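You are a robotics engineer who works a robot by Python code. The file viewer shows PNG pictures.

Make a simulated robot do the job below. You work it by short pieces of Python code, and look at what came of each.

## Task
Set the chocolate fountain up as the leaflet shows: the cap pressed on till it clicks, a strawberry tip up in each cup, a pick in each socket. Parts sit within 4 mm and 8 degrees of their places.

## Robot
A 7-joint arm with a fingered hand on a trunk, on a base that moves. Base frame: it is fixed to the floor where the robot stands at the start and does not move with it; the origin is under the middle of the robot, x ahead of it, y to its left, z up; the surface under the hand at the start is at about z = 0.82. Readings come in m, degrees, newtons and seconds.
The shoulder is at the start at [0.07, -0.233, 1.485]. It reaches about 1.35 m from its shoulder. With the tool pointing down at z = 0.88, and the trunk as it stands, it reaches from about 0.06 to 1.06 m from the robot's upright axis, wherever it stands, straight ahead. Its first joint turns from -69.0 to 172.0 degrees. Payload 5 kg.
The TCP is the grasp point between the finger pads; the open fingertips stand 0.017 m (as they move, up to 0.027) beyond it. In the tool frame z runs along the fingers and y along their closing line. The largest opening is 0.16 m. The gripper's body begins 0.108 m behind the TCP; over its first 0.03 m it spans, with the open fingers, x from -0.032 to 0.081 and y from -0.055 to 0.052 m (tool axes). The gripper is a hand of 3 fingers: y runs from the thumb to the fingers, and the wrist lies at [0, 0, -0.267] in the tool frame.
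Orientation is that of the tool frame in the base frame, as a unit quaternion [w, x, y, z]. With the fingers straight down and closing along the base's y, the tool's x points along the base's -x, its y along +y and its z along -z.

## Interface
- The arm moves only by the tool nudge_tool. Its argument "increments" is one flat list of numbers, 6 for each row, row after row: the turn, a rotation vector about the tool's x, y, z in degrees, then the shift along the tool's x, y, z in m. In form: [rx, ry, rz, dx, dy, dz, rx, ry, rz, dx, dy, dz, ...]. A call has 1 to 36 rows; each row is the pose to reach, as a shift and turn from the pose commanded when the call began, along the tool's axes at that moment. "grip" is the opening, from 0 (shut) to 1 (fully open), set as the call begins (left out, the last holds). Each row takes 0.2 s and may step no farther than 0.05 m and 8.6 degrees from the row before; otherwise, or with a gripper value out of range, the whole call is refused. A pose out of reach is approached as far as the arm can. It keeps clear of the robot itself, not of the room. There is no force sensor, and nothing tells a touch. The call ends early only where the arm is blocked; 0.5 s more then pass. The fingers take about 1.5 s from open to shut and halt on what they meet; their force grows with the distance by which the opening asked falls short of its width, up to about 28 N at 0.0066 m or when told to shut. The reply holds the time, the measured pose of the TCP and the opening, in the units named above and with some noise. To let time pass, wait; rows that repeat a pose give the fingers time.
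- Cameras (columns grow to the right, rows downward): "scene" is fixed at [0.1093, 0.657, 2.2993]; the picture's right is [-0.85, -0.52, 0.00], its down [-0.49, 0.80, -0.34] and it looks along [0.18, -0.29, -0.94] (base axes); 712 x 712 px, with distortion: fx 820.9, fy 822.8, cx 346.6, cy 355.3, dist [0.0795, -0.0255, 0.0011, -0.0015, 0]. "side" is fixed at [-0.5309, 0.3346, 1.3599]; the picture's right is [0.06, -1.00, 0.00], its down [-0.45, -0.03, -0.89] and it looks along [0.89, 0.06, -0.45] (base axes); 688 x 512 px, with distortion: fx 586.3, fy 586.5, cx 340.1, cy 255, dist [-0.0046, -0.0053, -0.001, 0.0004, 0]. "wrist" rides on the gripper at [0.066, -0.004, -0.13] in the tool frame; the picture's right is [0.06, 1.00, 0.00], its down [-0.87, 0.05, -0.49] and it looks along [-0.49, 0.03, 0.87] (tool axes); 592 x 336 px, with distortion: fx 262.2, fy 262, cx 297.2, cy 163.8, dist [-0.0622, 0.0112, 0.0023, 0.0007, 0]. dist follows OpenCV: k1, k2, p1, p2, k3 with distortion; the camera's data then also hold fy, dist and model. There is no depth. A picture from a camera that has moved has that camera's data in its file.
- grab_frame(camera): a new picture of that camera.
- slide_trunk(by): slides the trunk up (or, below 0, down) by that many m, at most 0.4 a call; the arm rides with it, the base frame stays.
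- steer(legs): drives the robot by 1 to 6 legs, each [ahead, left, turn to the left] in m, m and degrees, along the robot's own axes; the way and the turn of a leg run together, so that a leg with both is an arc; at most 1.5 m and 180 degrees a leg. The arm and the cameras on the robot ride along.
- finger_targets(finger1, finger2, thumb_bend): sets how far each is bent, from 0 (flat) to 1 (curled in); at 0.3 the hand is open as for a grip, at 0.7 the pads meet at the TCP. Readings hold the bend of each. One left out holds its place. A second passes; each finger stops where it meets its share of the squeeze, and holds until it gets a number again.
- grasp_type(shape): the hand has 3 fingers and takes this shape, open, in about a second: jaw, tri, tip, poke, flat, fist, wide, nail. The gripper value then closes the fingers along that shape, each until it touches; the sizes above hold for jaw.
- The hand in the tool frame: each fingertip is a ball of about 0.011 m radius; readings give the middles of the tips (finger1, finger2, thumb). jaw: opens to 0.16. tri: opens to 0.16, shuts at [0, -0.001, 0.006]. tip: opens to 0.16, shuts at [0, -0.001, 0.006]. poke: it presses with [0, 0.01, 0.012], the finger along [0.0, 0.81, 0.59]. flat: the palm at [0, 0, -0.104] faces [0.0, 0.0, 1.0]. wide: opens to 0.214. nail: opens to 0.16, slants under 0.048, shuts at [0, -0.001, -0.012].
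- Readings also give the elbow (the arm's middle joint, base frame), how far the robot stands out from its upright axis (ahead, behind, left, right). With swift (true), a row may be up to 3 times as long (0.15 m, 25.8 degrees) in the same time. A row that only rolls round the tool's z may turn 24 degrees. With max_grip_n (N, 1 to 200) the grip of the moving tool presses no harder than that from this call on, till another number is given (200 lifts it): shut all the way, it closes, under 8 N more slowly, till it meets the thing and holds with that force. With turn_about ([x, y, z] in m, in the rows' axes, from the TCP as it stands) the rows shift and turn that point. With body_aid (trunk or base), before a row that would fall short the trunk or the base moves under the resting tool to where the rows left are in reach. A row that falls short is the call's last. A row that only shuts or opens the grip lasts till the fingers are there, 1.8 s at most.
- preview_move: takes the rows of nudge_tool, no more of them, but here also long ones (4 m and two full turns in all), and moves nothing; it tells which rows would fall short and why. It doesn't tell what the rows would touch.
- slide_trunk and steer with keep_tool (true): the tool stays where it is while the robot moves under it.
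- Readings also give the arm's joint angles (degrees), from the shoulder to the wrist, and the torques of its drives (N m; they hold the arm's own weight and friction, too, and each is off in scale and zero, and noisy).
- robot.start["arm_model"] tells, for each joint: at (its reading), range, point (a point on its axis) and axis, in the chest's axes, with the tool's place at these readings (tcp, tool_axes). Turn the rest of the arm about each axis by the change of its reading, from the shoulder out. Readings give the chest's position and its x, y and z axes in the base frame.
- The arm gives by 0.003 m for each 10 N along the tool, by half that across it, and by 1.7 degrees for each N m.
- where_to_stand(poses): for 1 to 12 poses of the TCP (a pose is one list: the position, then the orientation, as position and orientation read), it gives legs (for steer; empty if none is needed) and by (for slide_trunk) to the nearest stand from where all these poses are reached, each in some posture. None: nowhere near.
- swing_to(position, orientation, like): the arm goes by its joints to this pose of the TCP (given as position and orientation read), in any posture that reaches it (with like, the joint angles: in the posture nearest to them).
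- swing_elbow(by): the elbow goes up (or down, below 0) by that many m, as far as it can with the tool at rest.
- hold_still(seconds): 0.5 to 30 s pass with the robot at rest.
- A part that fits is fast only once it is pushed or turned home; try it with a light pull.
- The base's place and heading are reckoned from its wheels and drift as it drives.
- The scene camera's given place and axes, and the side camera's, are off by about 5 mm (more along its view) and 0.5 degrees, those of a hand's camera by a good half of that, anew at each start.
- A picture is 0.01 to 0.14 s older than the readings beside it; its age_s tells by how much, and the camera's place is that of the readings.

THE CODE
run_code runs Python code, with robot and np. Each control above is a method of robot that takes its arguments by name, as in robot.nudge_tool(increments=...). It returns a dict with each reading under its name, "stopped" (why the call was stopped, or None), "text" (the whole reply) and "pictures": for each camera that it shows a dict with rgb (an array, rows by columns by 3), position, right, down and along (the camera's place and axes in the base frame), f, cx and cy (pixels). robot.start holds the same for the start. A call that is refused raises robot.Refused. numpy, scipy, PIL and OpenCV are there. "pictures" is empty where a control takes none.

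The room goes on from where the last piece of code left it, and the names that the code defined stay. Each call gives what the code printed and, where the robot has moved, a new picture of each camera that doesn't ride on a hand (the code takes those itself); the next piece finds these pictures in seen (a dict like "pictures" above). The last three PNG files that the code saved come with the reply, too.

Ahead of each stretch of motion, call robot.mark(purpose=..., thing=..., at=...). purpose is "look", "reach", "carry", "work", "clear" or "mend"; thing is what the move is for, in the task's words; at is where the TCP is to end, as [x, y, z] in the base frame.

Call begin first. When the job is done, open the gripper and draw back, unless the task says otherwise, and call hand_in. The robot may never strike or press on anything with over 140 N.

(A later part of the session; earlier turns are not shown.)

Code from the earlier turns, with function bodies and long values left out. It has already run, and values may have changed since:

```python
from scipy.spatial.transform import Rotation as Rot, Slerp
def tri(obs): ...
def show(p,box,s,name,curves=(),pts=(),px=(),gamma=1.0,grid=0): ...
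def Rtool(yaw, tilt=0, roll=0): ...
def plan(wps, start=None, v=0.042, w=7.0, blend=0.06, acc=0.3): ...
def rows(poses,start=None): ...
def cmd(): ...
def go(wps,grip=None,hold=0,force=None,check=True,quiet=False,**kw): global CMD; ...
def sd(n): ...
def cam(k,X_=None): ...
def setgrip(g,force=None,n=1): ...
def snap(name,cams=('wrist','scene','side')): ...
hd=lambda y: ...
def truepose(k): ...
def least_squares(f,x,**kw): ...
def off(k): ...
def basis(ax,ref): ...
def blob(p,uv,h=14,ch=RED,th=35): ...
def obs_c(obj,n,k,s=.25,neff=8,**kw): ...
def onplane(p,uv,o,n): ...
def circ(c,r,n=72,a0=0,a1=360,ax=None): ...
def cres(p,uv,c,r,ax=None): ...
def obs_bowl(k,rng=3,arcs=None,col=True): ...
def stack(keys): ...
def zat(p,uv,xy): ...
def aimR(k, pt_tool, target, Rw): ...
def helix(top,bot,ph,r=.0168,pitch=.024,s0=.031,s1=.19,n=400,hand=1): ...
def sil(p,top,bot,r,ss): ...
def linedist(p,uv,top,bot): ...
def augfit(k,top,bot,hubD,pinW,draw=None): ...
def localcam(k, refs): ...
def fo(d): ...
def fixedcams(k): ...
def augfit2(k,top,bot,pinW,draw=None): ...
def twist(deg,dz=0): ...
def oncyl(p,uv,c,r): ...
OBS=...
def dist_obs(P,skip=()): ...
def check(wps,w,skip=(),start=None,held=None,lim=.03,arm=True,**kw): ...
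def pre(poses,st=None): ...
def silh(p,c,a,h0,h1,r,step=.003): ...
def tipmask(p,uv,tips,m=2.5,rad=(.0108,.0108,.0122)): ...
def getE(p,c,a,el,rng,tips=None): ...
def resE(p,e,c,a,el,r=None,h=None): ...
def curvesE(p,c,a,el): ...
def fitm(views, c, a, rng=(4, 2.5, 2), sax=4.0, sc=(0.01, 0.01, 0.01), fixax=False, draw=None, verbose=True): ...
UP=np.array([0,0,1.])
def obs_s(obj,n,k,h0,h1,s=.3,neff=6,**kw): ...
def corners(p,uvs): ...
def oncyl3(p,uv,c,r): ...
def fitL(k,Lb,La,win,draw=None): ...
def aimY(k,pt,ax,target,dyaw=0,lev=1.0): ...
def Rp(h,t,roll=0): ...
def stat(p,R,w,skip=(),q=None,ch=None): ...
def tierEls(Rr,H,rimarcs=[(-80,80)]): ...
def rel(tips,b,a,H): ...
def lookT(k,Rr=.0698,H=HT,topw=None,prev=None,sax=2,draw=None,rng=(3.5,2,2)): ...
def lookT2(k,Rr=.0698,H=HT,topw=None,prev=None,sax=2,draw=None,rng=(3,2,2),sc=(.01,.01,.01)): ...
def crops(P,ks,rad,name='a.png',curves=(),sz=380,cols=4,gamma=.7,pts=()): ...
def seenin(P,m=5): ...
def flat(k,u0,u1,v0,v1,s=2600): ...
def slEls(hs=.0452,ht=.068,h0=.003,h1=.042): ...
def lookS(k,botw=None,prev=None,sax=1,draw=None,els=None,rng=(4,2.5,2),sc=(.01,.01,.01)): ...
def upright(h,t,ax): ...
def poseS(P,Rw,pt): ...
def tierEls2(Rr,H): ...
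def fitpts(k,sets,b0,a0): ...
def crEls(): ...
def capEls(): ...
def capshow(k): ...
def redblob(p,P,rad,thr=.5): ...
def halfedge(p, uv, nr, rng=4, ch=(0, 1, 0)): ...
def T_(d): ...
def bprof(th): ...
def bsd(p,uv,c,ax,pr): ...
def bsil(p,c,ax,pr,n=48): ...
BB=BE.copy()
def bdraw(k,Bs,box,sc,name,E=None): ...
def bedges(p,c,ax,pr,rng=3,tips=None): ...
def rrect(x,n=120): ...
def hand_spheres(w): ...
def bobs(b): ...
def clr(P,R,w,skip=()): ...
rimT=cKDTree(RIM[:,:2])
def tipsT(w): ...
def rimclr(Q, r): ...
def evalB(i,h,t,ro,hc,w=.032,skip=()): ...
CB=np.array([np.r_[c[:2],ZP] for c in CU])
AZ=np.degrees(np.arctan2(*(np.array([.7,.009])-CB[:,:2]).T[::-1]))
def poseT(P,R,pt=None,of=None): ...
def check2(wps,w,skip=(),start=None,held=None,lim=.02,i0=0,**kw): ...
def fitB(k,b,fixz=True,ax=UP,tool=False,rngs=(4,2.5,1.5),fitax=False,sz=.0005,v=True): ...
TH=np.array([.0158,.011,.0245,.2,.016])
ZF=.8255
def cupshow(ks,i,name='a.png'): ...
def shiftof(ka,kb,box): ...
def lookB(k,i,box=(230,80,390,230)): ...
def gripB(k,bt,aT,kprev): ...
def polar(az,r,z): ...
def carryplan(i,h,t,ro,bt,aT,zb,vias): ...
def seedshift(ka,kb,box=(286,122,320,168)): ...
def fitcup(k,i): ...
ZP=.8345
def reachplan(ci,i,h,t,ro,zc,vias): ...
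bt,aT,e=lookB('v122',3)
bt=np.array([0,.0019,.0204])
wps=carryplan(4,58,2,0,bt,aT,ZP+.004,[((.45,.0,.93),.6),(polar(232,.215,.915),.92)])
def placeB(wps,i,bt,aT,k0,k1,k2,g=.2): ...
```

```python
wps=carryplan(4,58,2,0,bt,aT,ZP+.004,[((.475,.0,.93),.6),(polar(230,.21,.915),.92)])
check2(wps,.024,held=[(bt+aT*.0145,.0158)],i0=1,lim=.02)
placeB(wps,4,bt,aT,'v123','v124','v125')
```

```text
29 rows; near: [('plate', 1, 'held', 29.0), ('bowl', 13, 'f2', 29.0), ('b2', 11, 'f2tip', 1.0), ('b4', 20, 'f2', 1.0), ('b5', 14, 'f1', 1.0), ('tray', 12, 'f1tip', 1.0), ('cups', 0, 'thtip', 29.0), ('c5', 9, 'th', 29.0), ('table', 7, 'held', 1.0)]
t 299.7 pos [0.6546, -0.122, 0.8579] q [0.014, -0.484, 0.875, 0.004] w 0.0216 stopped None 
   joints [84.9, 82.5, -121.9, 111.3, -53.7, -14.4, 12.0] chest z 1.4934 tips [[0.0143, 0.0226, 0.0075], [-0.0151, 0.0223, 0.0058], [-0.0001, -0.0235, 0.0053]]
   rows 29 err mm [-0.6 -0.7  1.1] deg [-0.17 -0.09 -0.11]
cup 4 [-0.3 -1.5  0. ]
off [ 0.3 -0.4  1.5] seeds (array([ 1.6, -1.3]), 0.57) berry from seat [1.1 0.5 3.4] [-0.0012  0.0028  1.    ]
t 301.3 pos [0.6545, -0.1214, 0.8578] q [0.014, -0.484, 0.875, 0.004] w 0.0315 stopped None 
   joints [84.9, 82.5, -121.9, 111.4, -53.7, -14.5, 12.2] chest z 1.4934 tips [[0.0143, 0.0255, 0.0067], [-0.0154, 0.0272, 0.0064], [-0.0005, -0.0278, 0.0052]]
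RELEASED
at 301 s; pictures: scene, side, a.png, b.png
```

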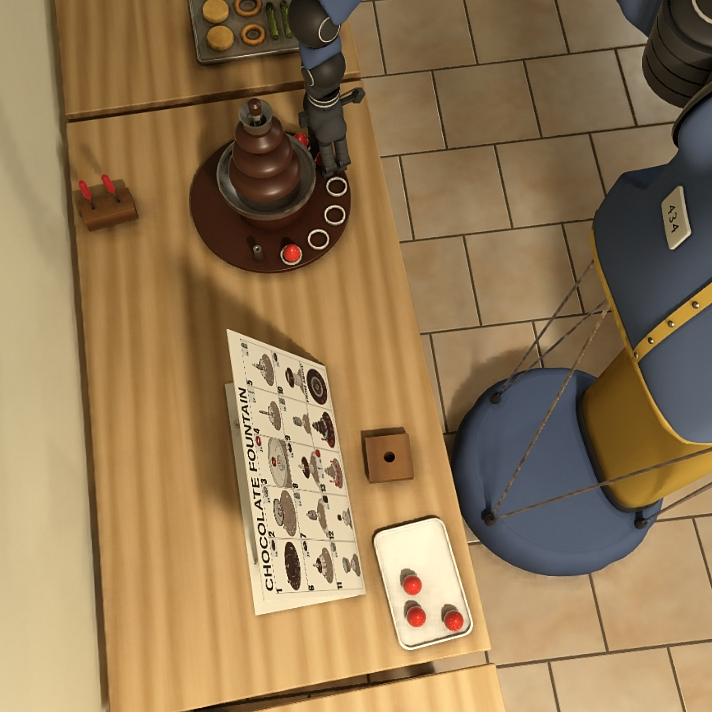

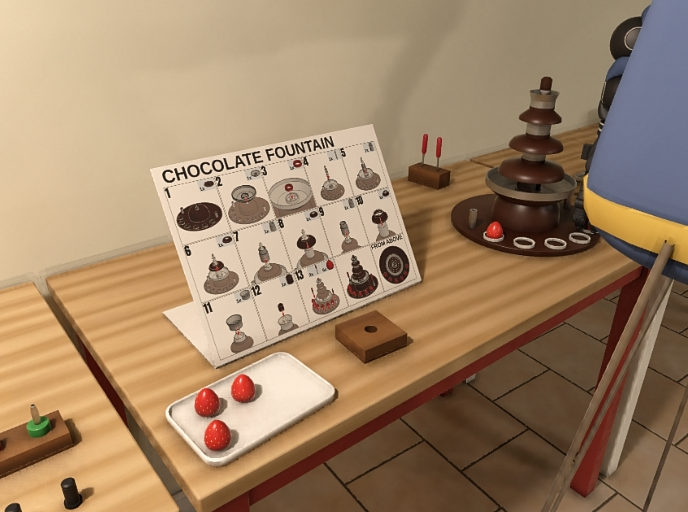

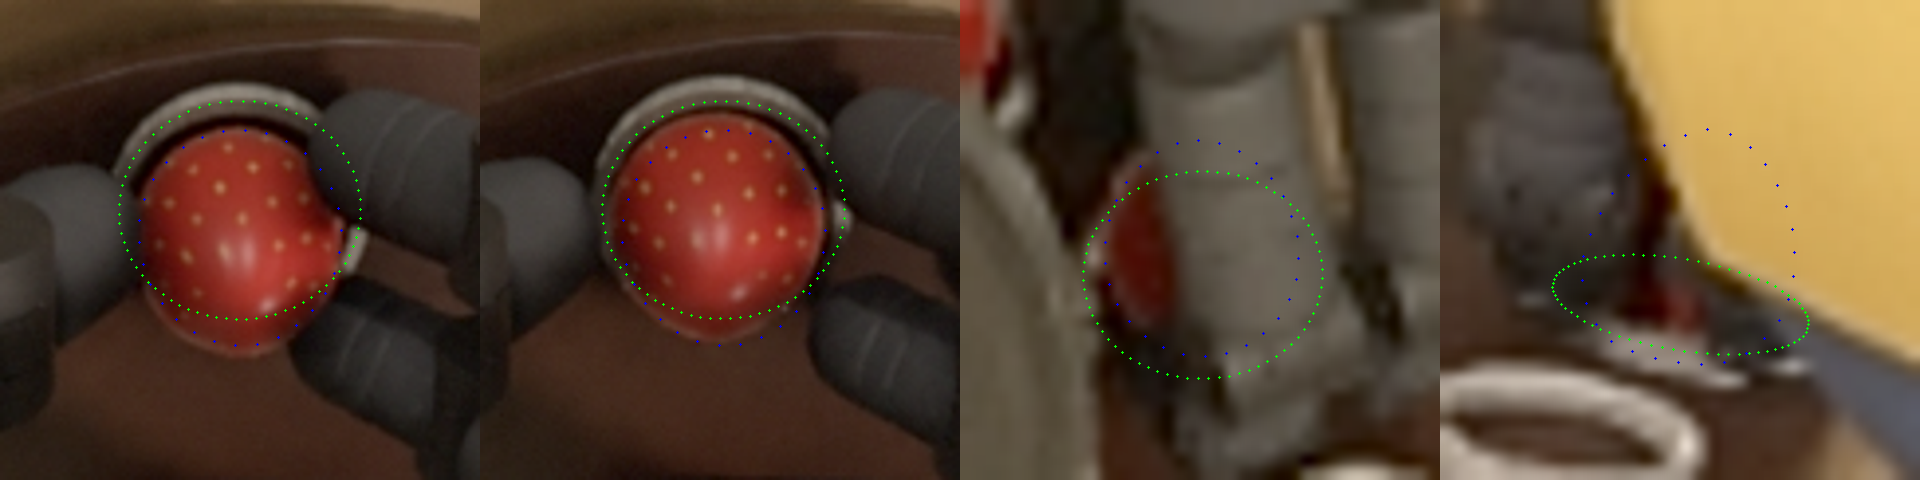

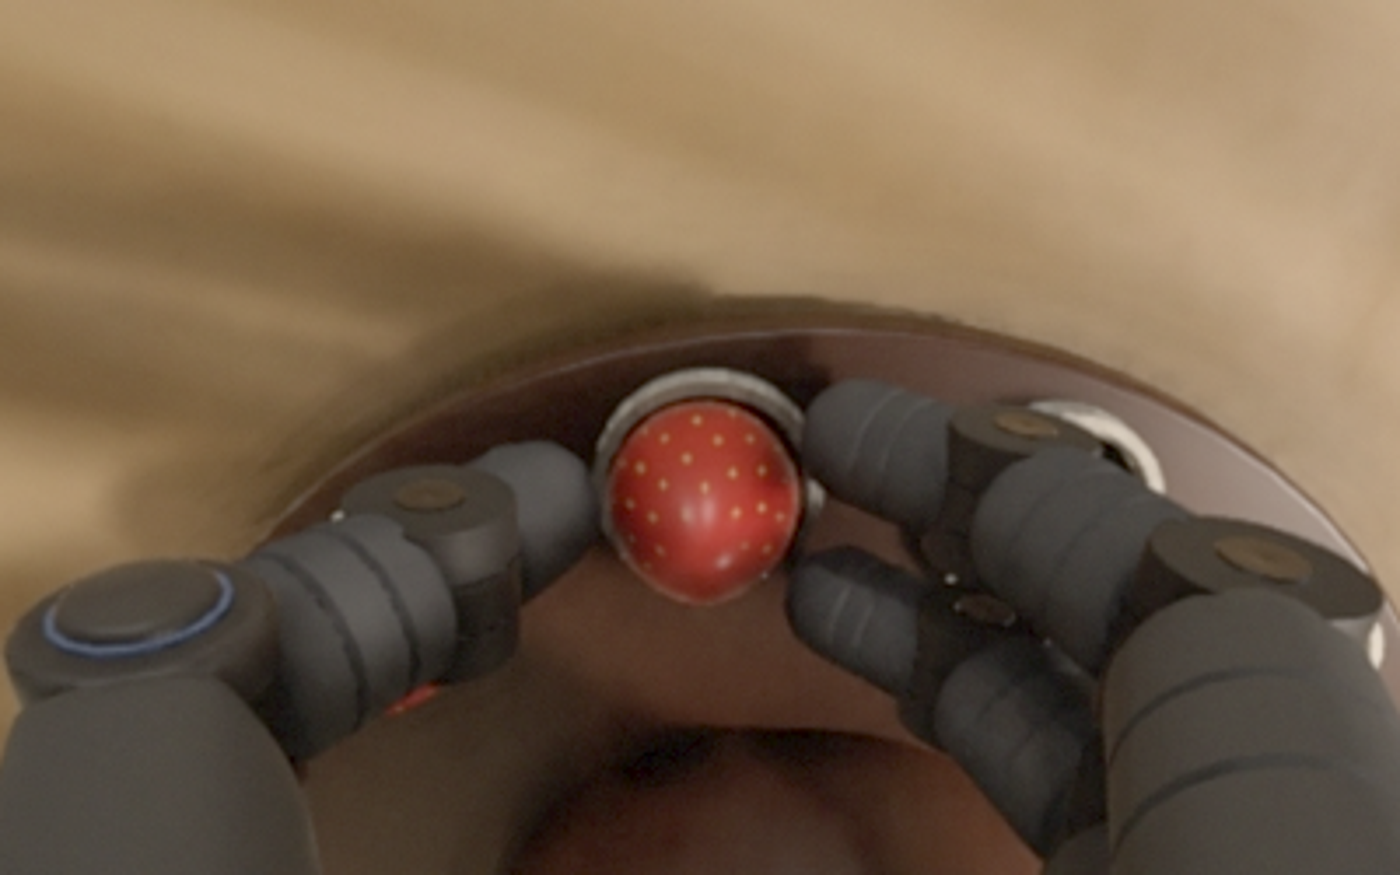

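```python
OBS['c4']=bobs(CB[4])
for h in (30,40,50,60,70,80): print(h,evalB(5,h,0,6,.8422-BB[5][2],w=.036))
wps=reachplan(4,5,55,0,6,.8422,[(polar(230,.21,.915),.1),((.475,.0,.93),.4)])
check2(wps,.036,skip=('cups',),i0=0); _=check(wps,.036,skip=('cups','tray'))
print(robot.preview_move(increments=rows(plan(wps,start=cmd()),cmd()))['text'][:100])
```

```text
30 (np.float64(0.0015737435083726468), np.float64(0.0016759948680885595), array([0.0189, 0.0189, 0.0141]))
40 (np.float64(0.0017062045158616167), np.float64(0.0016759948680885595), array([0.0189, 0.0189, 0.0141]))
50 (np.float64(0.0018520891708676962), np.float64(0.0016759948680885595), array([0.0189, 0.0189, 0.0141]))
60 (np.float64(0.0015934272900320415), np.float64(0.0016759948680885595), array([0.0189, 0.0189, 0.0141]))
70 (np.float64(0.0015922253908019716), np.float64(0.0016759948680885595), array([0.0189, 0.0189, 0.0141]))
80 (np.float64(0.0016176942756525835), np.float64(0.0016759948680885595), array([0.0189, 0.0189, 0.0141]))
31 rows; near: [('plate', 5, 'thtip', 0.0), ('bowl', 13, 'f2', 0.0), ('b5', 4, 'f1tip', 31.0), ('tray', 2, 'f1tip', 31.0), ('c5', 7, 'th', 0.0), ('c4', 4, 'f2tip', 0.0), ('table', 5, 'thtip', 31.0)]
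31 rows; near: [('plate', 12, 'thtip', 0), ('bowl', 14, 'f2', 0), ('b2', 20, 'th', 30), ('b4', 27, 'thtip', 30), ('b5', 4, 'f1tip', 30), ('c5', 10, 'th', 0), ('c4', 5, 'f2tip', 0), ('table', 5, 'thtip', 30)] joint margin 10 j4 row 11 [  75.  -10. -112.   92.  -66.  -16.   92.]
every row is in reach
fingertips at the last pose, as now bent (base frame): [[-0.049, 0.518, 0.842]
at 301 s; pictures: scene, side
```

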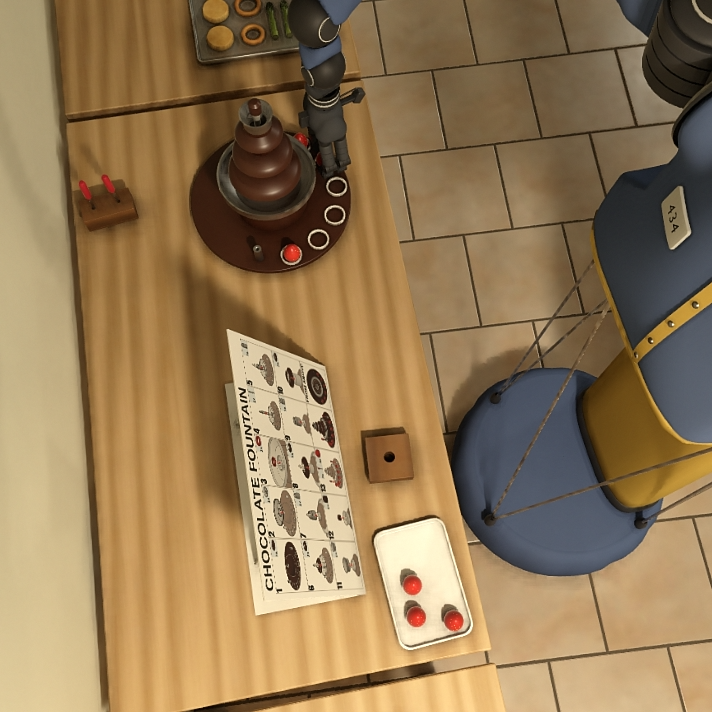

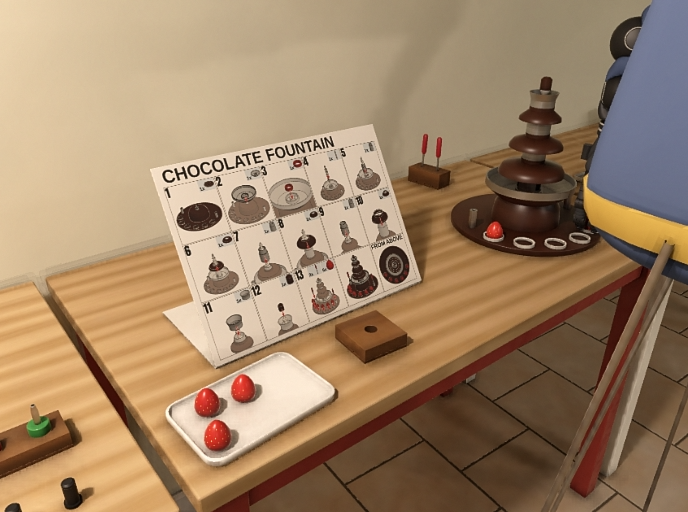

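```python
OFT=np.array([-.001,-.0012,.0002])
wps=reachplan(4,5,55,0,6,.8422,[(polar(230,.21,.915),.1),((.475,.0,.93),.4)])
robot.mark(purpose='reach',thing='strawberry',at=list(map(float,wps[-1][0])))
go(wps,grip=.225)
snap('v126'); bt,aT,e=lookB('v126',5)
show(cam('v126'),(200,40,440,260),3,'b.png',gamma=.8)
if e<.0022: bt=gripB('v127',bt,aT,'v126')
cupshow(['v126S','v126D'],4,'c.png')
```

```text
t 308.5 pos [-0.0181, 0.516, 0.8475] q [-0.024, -0.462, 0.885, 0.046] w 0.0353 stopped None 
   joints [73.6, -9.3, -110.1, 93.9, -67.5, -17.8, 92.1] chest z 1.4952 tips [[0.0147, 0.0301, 0.0068], [-0.0153, 0.0288, 0.0061], [0.0003, -0.0304, 0.0049]]
   rows 31 err mm [-0.5 -1.4  0.3] deg [-0.03 -0.04  0.13]
off [-0.8 -1.4  0.5] ball centre [-0.0207  0.5176  0.8425] tips z [0.8441, 0.8447, 0.8396]
v126 b [ 0.0009 -0.0007  0.0223] d [ 1.  -1.4 -0.1] ax [ 0.     0.105 -0.994] n 22 mad 0.25
   axis passes grip point at [ 0.9 -1.2 -0.1] height 17.0
t 309.6 pos [-0.0192, 0.5162, 0.8483] q [-0.024, -0.464, 0.884, 0.048] w 0.0197 stopped None 
   joints [73.7, -9.3, -110.0, 94.1, -67.5, -17.9, 92.0] chest z 1.4952 tips [[0.015, 0.0211, 0.0072], [-0.015, 0.0228, 0.0075], [0.0, -0.0217, 0.0047]]
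v127 b [0.0007 0.0017 0.0225] d [-0.2  2.3  0.2] ax [ 0.     0.105 -0.994] n 16 mad 0.21
v127 b [0.0034 0.0024 0.0223] d [2.5 3.1 0. ] ax [-0.139  0.065 -0.988] n 16 mad 0.14
at 310 s; pictures: scene, side, b.png, a.png, c.png
```

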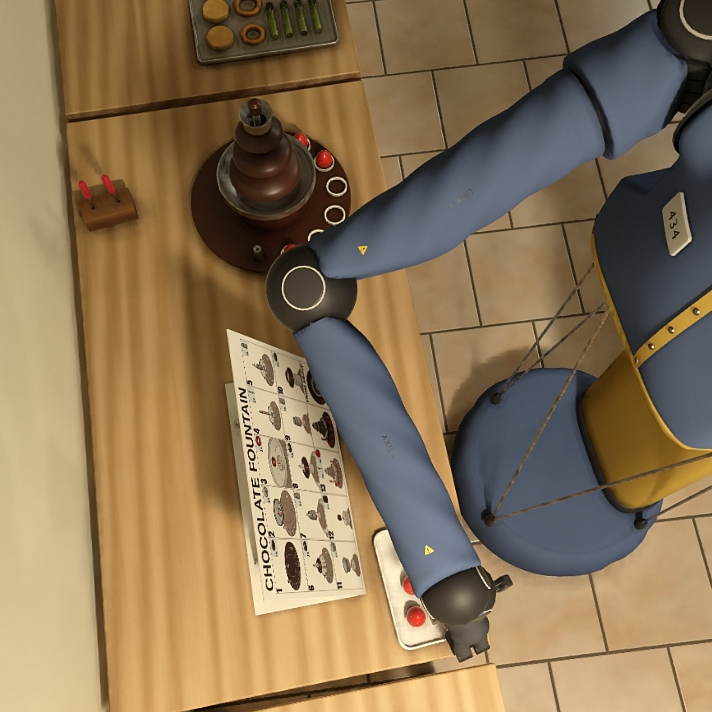

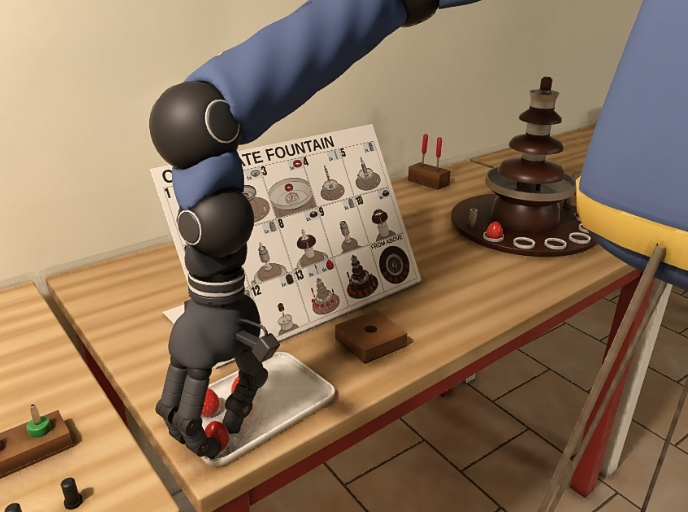

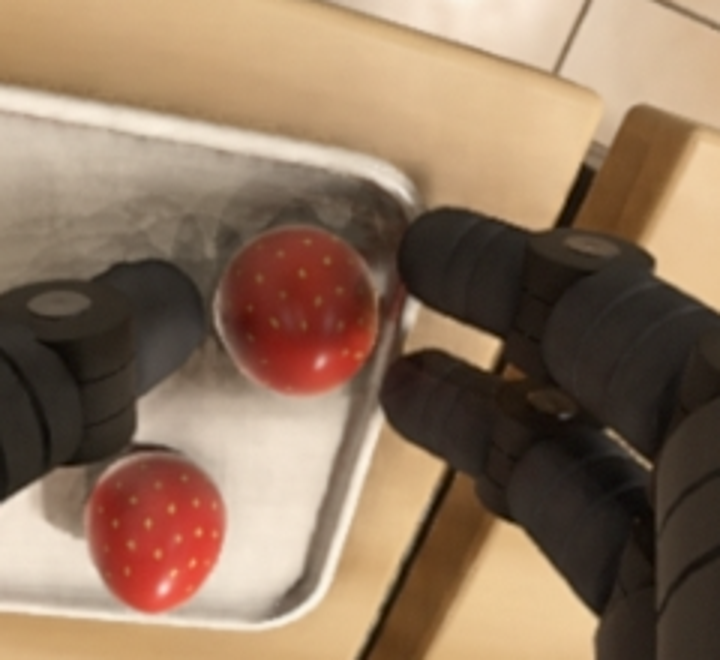

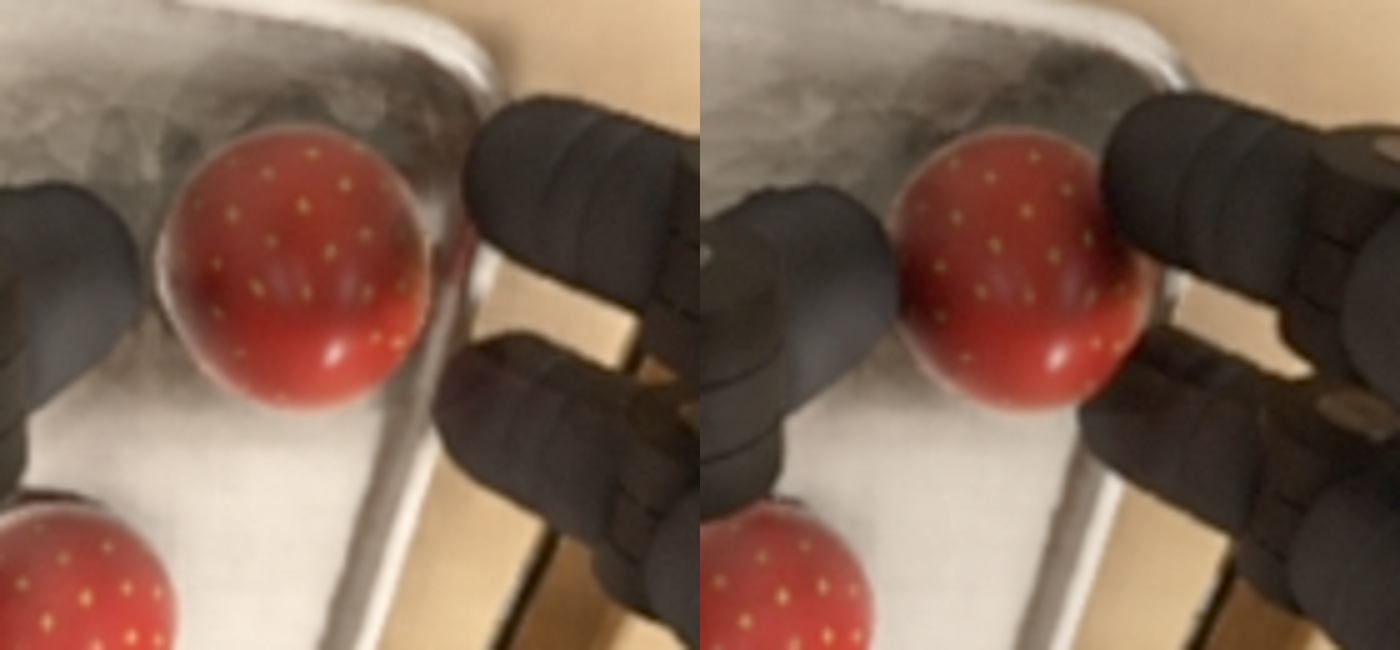

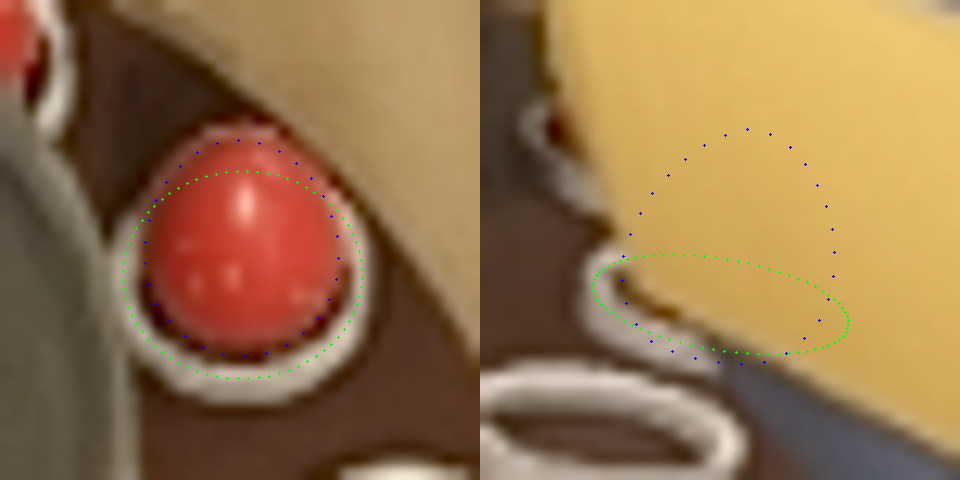

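```python
bt=np.array([.0005,.0021,.0223]); del OBS['b5']
OFC=np.array([.0003,.0002,.0014])
wps=carryplan(3,33,1,6,bt,aT,ZP+.003,[((.45,.05,.93),.65),(polar(210,.20,.915),.95)])
wps[0]=(wps[0][0],wps[0][1],.018,.02)
check2(wps,.022,held=[(bt+aT*.0145,.0158)],i0=1,lim=.02); _=check(wps,.031,skip=('tray','cups'))
```

```text
30 rows; near: [('plate', 0, 'held', 30.0), ('bowl', 11, 'f2', 29.5), ('tray', 6, 'f2tip', 1.0), ('cups', -1, 'thtip', 30.0), ('c4', 4, 'th', 30.0), ('table', 6, 'held', 1.0)]
30 rows; near: [('plate', 4, 'thtip', 29), ('bowl', 11, 'f2', 29), ('b2', 25, 'th', 0), ('b4', 27, 'thtip', 0), ('c4', 3, 'th', 29), ('table', 12, 'thtip', 0)] joint margin 12 j4 row 17 [  69.   83. -106.  114.  -53.  -12.   38.]
at 310 s; pictures: none, as the robot has not moved
```

```python
wps=carryplan(3,30,0,6,bt,aT,ZP+.0035,[((.45,.05,.93),.65),(polar(210,.20,.915),.95)])
wps[0]=(wps[0][0],wps[0][1],.018,.02)
check2(wps,.022,held=[(bt+aT*.0145,.0158)],i0=1,lim=.02)
placeB(wps,3,bt,aT,'v127','v128','v129',g=.185)
```

```text
30 rows; near: [('plate', 1, 'held', 30.0), ('bowl', 8, 'f2', 29.5), ('tray', 6, 'f2tip', 1.0), ('cups', 0, 'thtip', 30.0), ('c4', 7, 'th', 30.0), ('table', 6, 'held', 1.0)]
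t 316.6 pos [0.602, -0.0887, 0.8614] q [-0.012, -0.262, 0.964, 0.052] w 0.0 stopped None 
   joints [82.5, 82.4, -120.2, 115.3, -51.3, -12.2, 42.3] chest z 1.4925 tips [[0.0151, 0.0053, 0.0047], [-0.0148, 0.0072, 0.005], [0.0001, -0.0076, 0.004]]
   rows 30 err mm [-0.7 -0.5  2.8] deg [ 0.18 -0.18  0.4 ]
cup 3 [-0.9 -2.   0. ]
off [ 0.1 -0.9  2.2] seeds (array([15.4, -7.6]), 0.53) berry from seat [0.7 0.9 4.3] [-0.0028 -0.0015  1.    ]
at 317 s; pictures: scene, side, a.png, b.png
```

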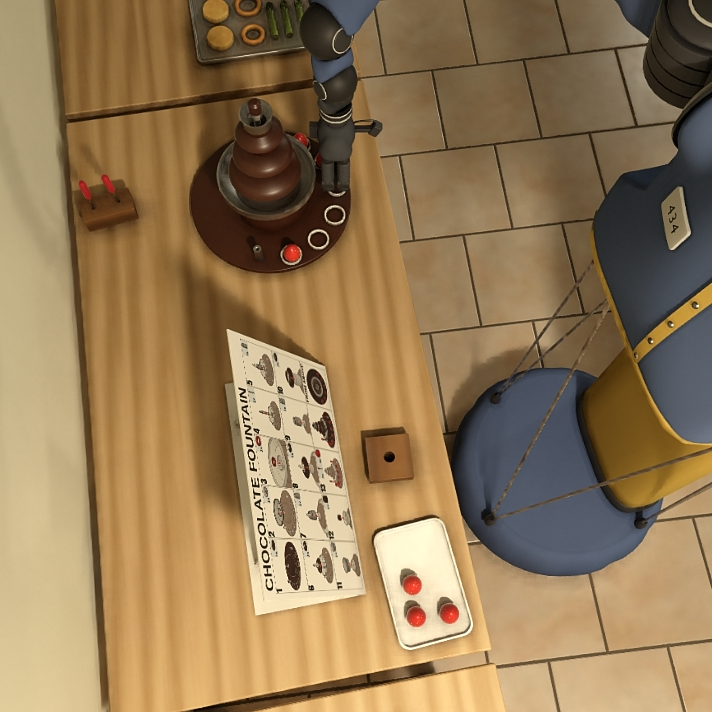

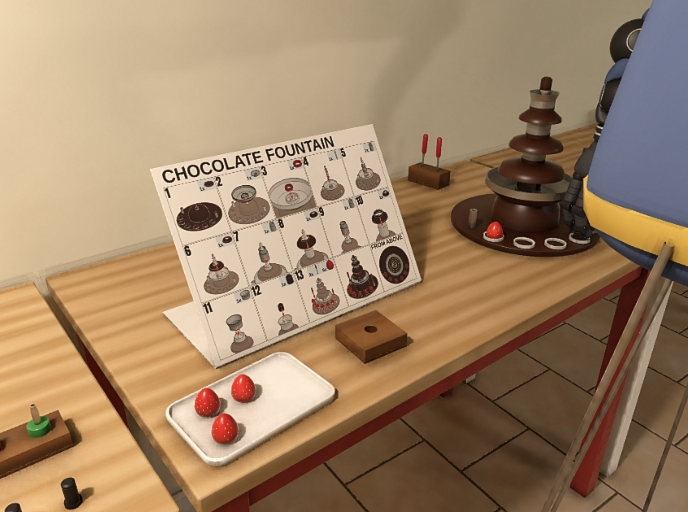

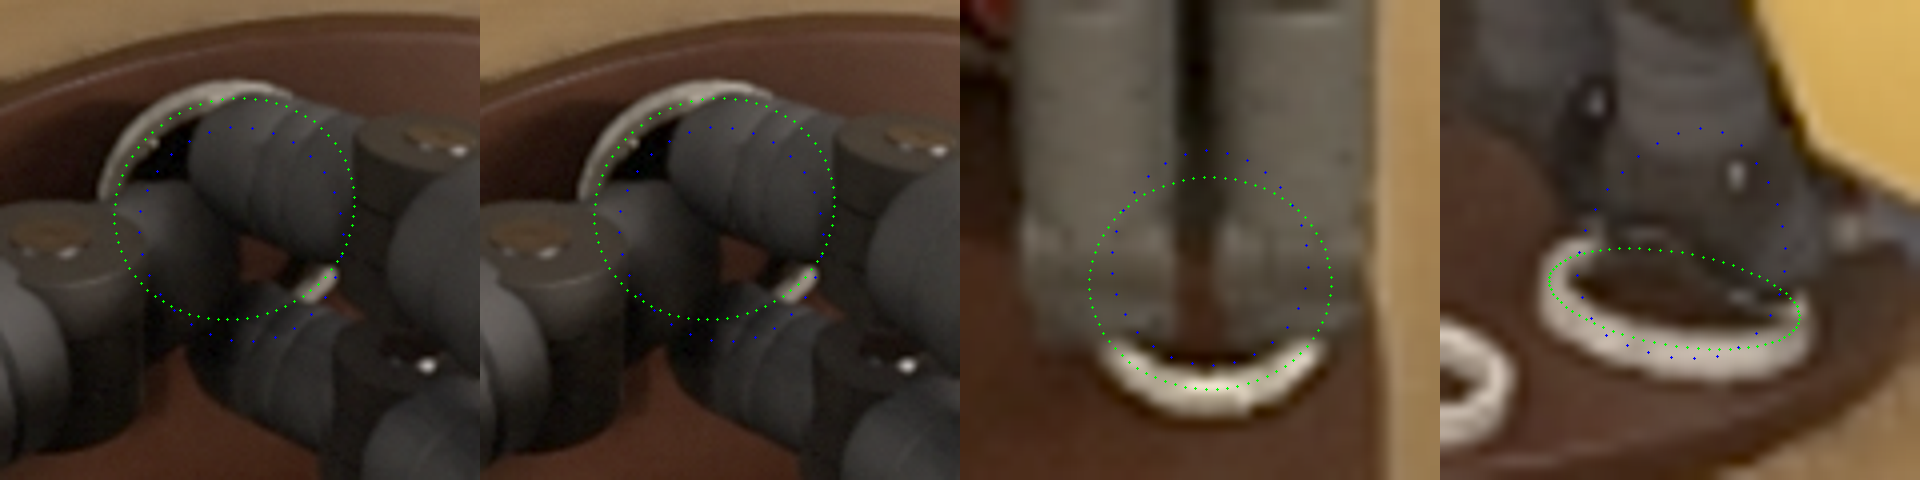

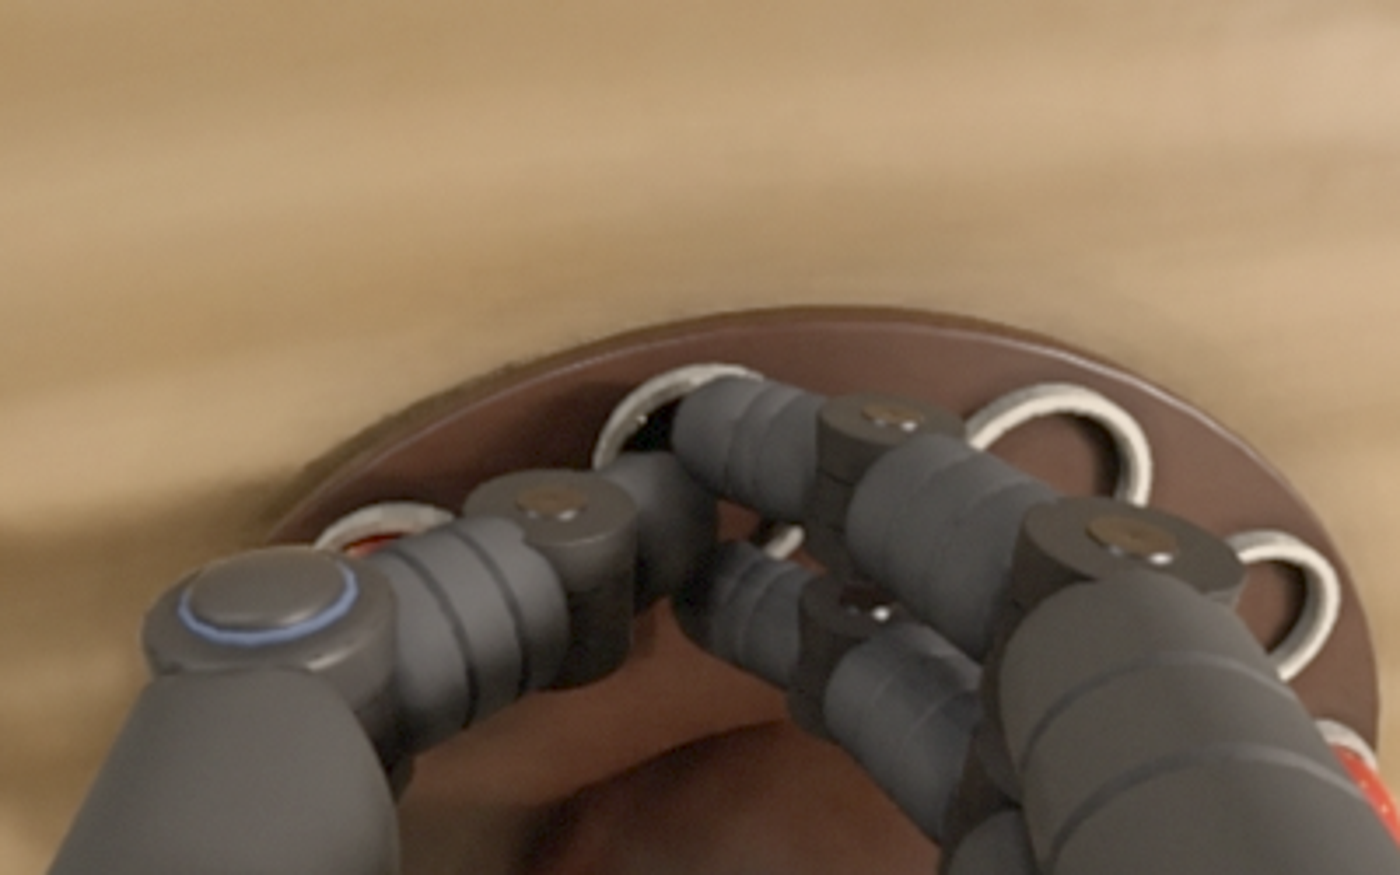

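```python
def fitB2(ks,b,ref=None):
    pr=bprof(TH); x=np.array(b[:2],float)
    for g in (4,2.5,1.5):
        E=[(cam(k),bedges(cam(k),np.r_[x,b[2]],UP,pr,g)) for k in ks]; E=[(p,e) for p,e in E if len(e)>5]
        s=least_squares(lambda y:np.concatenate([bsd(p,e,np.r_[y[:2],b[2]],UP,pr)-y[2+j] for j,(p,e) in enumerate(E)]),np.r_[x,np.zeros(len(E))],loss='soft_l1',f_scale=.4,x_scale=[.001,.001]+[1]*len(E)); x=s.x[:2]
    return np.r_[x,b[2]]
P,e=tri([(cam('v129S'),np.array([449.,613])),(cam('v129D'),np.array([225.,429]))]); print(P,e)
old=fitB2(['v125S','v125D'],BB[5]); new=fitB2(['v129S','v129D'],np.r_[P[:2],ZF]); print(old,BB[5],new,(new-old)*1000)
for i in (2,4): print(i,fitB2(['v129S','v129D'],BB[i])-fitB2(['v125S','v125D'],BB[i]),fitB2(['v129S','v129D'],BB[i])-BB[i])
print(shiftof('v125S','v129S',(372,515,450,570)))
b5old=BB[5].copy(); BB[5]=new+(b5old-old)*1; OBS['b5']=bobs(BB[5]); print(BB[5],rimT.query(BB[5][:2])[0])
bdraw('v129D',BB[[2,4,5]],(160,360,290,470),8,'a.png')
hs=np.arange(0,200,10); print('    ',' '.join('%3d'%h for h in hs))
for i in (5,4,2):
    T={}
    for h in hs:
        for n,v in clr(np.r_[BB[i][:2],.8405],Rtool(h,2),.034,skip=('b%d'%i,'table','bowl','stack','cups')).items(): T.setdefault(n,[]).append(v[0])
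    print('b',i)
    for n,v in T.items():
        if min(v)<.008: print('%4s'%n[:4],' '.join('%3d'%min(round(x*1000),30) for x in v))
```

```text
[-0.0077  0.5105  0.8376] [0.0002, 0.0002]
[-0.0204  0.5169  0.8255] [-0.0209  0.5178  0.8255] [-0.0087  0.5111  0.8255] [11.7452 -5.8141  0.    ]
2 [ 0.0002 -0.0001  0.    ] [ 0.0005 -0.0009  0.    ]
4 [ 0.0001 -0.0001  0.    ] [ 0.0007 -0.0009  0.    ]
(array([-0.07, -0.1 ]), 0.998)
[-0.0092  0.512   0.8255] 0.033323591675123214
       0  10  20  30  40  50  60  70  80  90 100 110 120 130 140 150 160 170 180 190
b 5
  b2  30  30  30  30  29  22  15   8   4   4   7  13  20  27  30  30  30  30  30  30
  b4   4   8  13  18  24  29  26  20  15   8   2  -4  -9 -12  -8  -2   4  10  17  22
tray  -1  -1  -1  -1   0   1   0   0  -1  -2  -2  -2  -2  -2  -1  -1  -1  -1  -1  -1
b 4
  b2   5  -1  -7 -13 -14 -11  -6   1   7  13  18  24  23  18  12   7   2  -3  -8 -12
tray   0   1   3   5   6   8   6   5   5   4   1  -1  -2  -2  -2  -2  -1   1   3   7
  b5  17  22  28  27  22  16  11   6   1  -4  -7 -10  -6  -3  -8  -8  -5  -1   4   8
b 2
  b4  -7 -11 -12  -9  -5 -10 -11  -8  -5   0   4   9  14  19  25  22  17  11   5  -1
tray   5   6   8  11  15  19  24  19  14  10   7   5   3   2   2   3   4   6   9  13
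  b5  30  30  28  23  17  11   7   7   9  10   8   8  12  17  23  28  30  30  30  30
at 317 s; pictures: a.png
```

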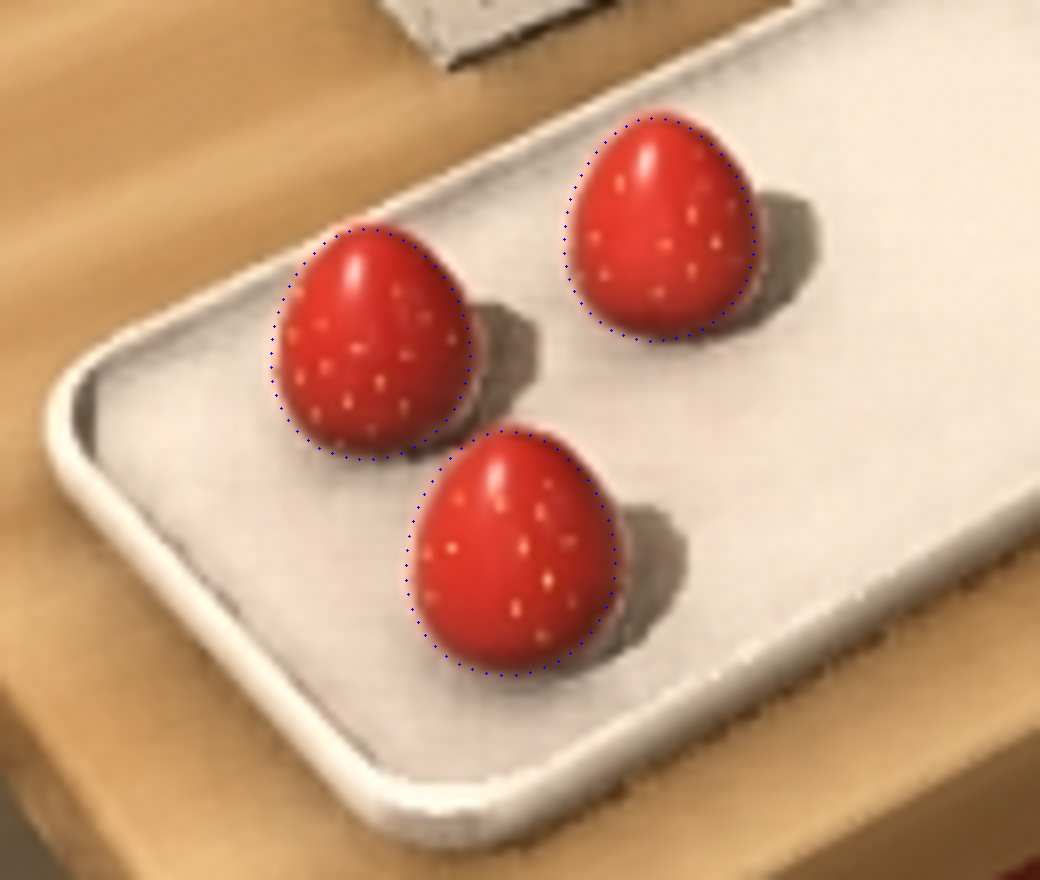

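```python
for h in (40,45,50,55,60):
    print(h,[np.round(np.array(evalB(5,h,0,ro,.8405-ZF,w=.032)[:2])*1000,1) for ro in (0,1.5,3)])
wps=reachplan(3,5,49,0,1,.8405,[(polar(210,.20,.915),.05),((.45,.05,.93),.35)])
check2(wps,.032,skip=('cups',),i0=0); _=check(wps,.032,skip=('cups','tray'))
```

```text
40 [array([1.8, 3.3]), array([2.3, 2.5]), array([2.8, 1.7])]
45 [array([2.6, 3.3]), array([3. , 2.5]), array([3.5, 1.7])]
50 [array([2.3, 3.3]), array([2.7, 2.5]), array([3.2, 1.7])]
55 [array([1.5, 3.3]), array([2. , 2.5]), array([2.5, 1.7])]
60 [array([0.9, 3.3]), array([1.5, 2.5]), array([2. , 1.7])]
29 rows; near: [('plate', 4, 'thtip', 0.0), ('bowl', 8, 'f2', 0.0), ('tray', 2, 'f2tip', 29.0), ('c4', 5, 'th', 0.0), ('b5', 2, 'f1tip', 29.0), ('table', 6, 'thtip', 29.0)]
29 rows; near: [('plate', 11, 'thtip', 0), ('bowl', 9, 'f2', 0), ('b2', 21, 'th', 28), ('b4', 27, 'f2tip', 28), ('c4', 8, 'th', 0), ('b5', 2, 'f1tip', 28), ('table', 6, 'thtip', 28)] joint margin 10 j2 row 26 [  77.  -13. -114.   91.  -68.  -13.  101.]
at 317 s; pictures: none, as the robot has not moved
```

```python
wps=reachplan(3,5,47,0,0,.8402,[(polar(210,.20,.915),.05),((.45,.05,.93),.35)])
robot.mark(purpose='mend',thing='strawberry',at=list(map(float,wps[-1][0])))
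go(wps,grip=.21)
snap('v130'); bt,aT,e=lookB('v130',5)
show(cam('v130'),(200,40,440,260),3,'b.png',gamma=.8)
if e<.0022: bt=gripB('v131',bt,aT,'v130')
```

```text
t 323.3 pos [-0.0083, 0.5108, 0.8446] q [-0.001, -0.398, 0.917, -0.001] w 0.0329 stopped None 
   joints [77.9, -13.7, -114.9, 92.1, -68.6, -12.6, 104.7] chest z 1.4936 tips [[0.0144, 0.0262, 0.0063], [-0.0153, 0.0271, 0.0061], [-0.0003, -0.0279, 0.0062]]
   rows 29 err mm [-1.8 -0.8 -0.9] deg [-0.15  0.06 -0.08]
off [-1.7 -1.3 -0.8] ball centre [-0.0099  0.5119  0.8392] tips z [0.8384, 0.8385, 0.8385]
v130 b [0.0003 0.001  0.0192] d [ 1.  -0.9  0. ] ax [ 0.002 -0.001 -1.   ] n 24 mad 0.24
   axis passes grip point at [ 0.4 -1.4  0. ] height 13.7
t 324.4 pos [-0.0083, 0.5108, 0.8446] q [-0.002, -0.398, 0.917, -0.001] w 0.0231 stopped None 
   joints [77.9, -13.7, -114.9, 92.1, -68.6, -12.6, 104.7] chest z 1.4935 tips [[0.0153, 0.0218, 0.0062], [-0.0159, 0.0235, 0.0057], [0.0004, -0.0227, 0.0048]]
v131 b [0.0003 0.0027 0.0192] d [-0.1  1.8  0. ] ax [ 0.002 -0.001 -1.   ] n 16 mad 0.28
v131 b [-0.0025  0.0036  0.0241] d [-2.9  2.6  4.9] ax [-0.024 -0.023 -0.999] n 19 mad 0.19
at 324 s; pictures: scene, side, b.png, a.png
```

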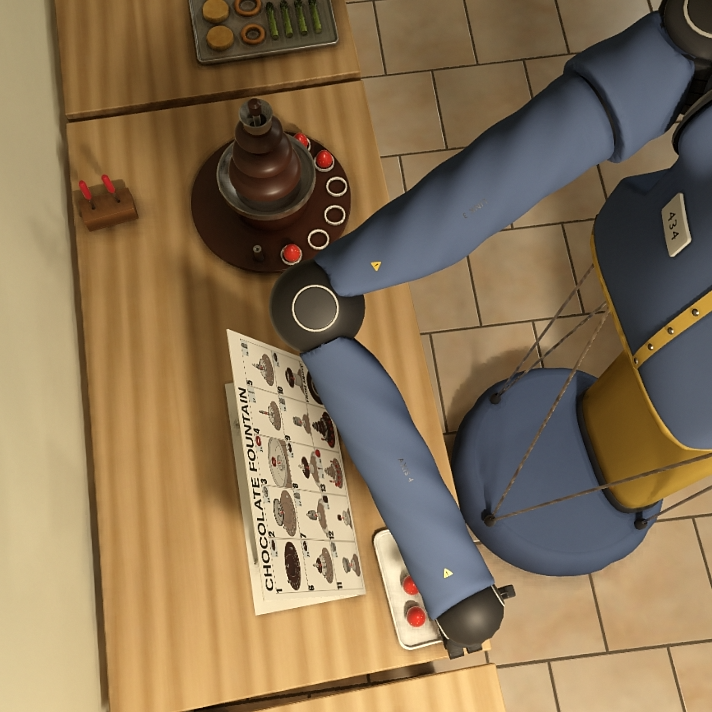

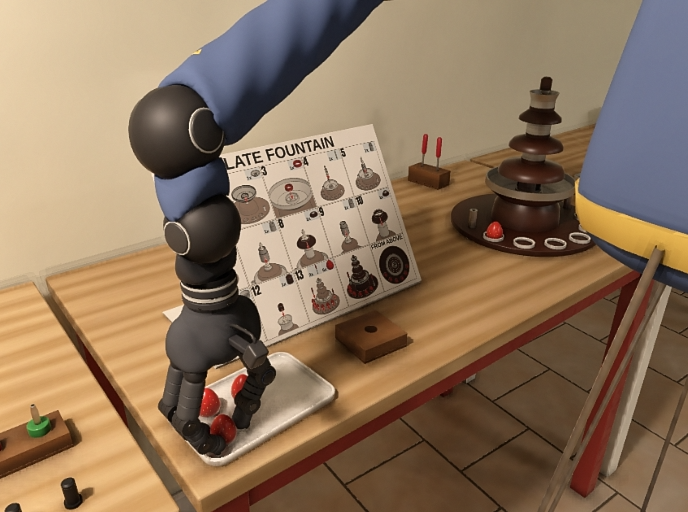

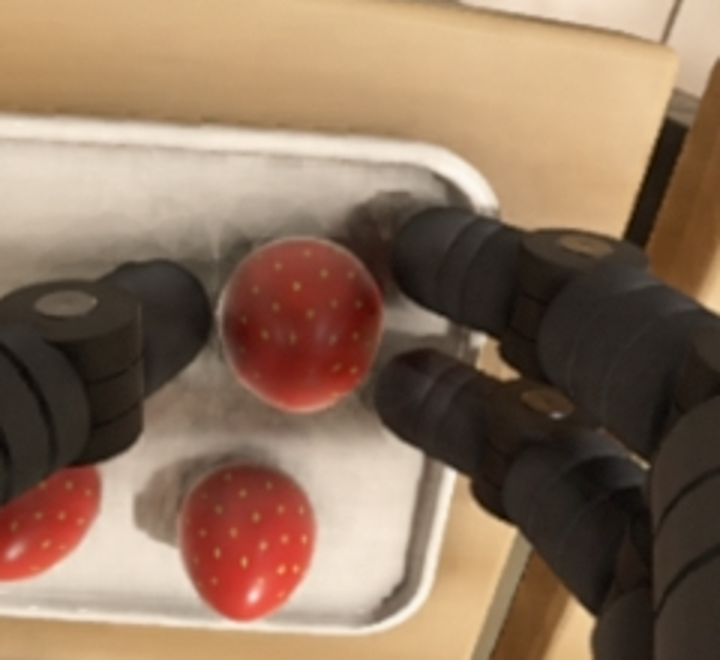

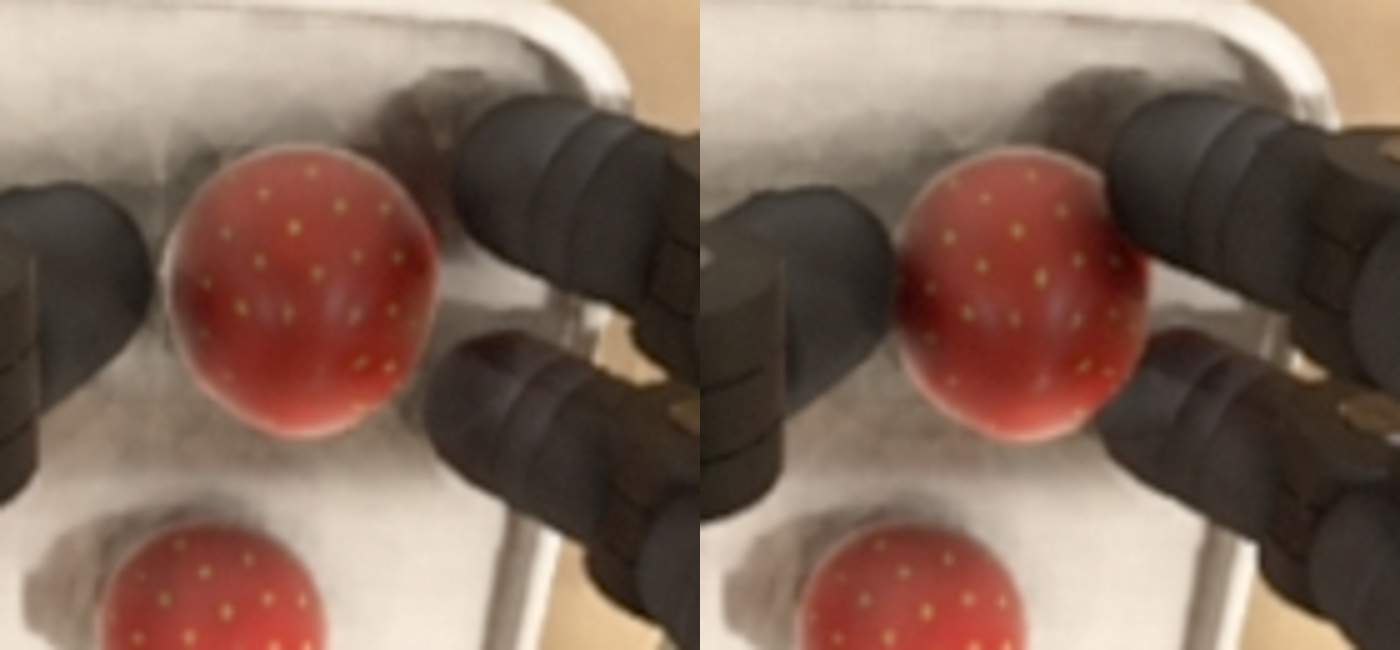

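```python
bt=np.array([-.0002,.0026,.0194]); del OBS['b5']
OFC=np.array([.0002,-.0002,.0018])
wps=carryplan(3,32,0,0,bt,aT,ZP+.0043,[((.45,.05,.93),.65),(polar(210,.20,.915),.95)])
wps[0]=(wps[0][0],wps[0][1],.02,.02)
check2(wps,.024,held=[(bt+aT*.0145,.0158)],i0=1,lim=.02)
placeB(wps,3,bt,aT,'v131','v132','v133')
```

```text
29 rows; near: [('plate', 1, 'held', 29.0), ('bowl', 11, 'f2', 29.0), ('tray', 8, 'f2tip', 1.0), ('cups', 0, 'thtip', 29.0), ('c4', 8, 'th', 29.0), ('table', 7, 'held', 1.0)]
t 330.5 pos [0.6012, -0.0879, 0.8594] q [0.001, -0.278, 0.961, -0.005] w 0.022 stopped None 
   joints [76.0, 78.6, -114.5, 115.1, -55.9, -18.4, 45.1] chest z 1.509 tips [[0.0157, 0.021, 0.0059], [-0.0147, 0.0224, 0.0063], [0.0004, -0.0227, 0.0048]]
   rows 29 err mm [-0.1 -1.4  3. ] deg [-0.39 -0.34  0.27]
cup 3 [-1.5  0.6 -0. ]
off [ 0.  -1.   2.9] seeds (array([-0.6,  0.3]), 0.73) berry from seat [ 1.4 -1.5  5.4] [-0.005   0.0044  1.    ]
at 331 s; pictures: scene, side, a.png, b.png
```

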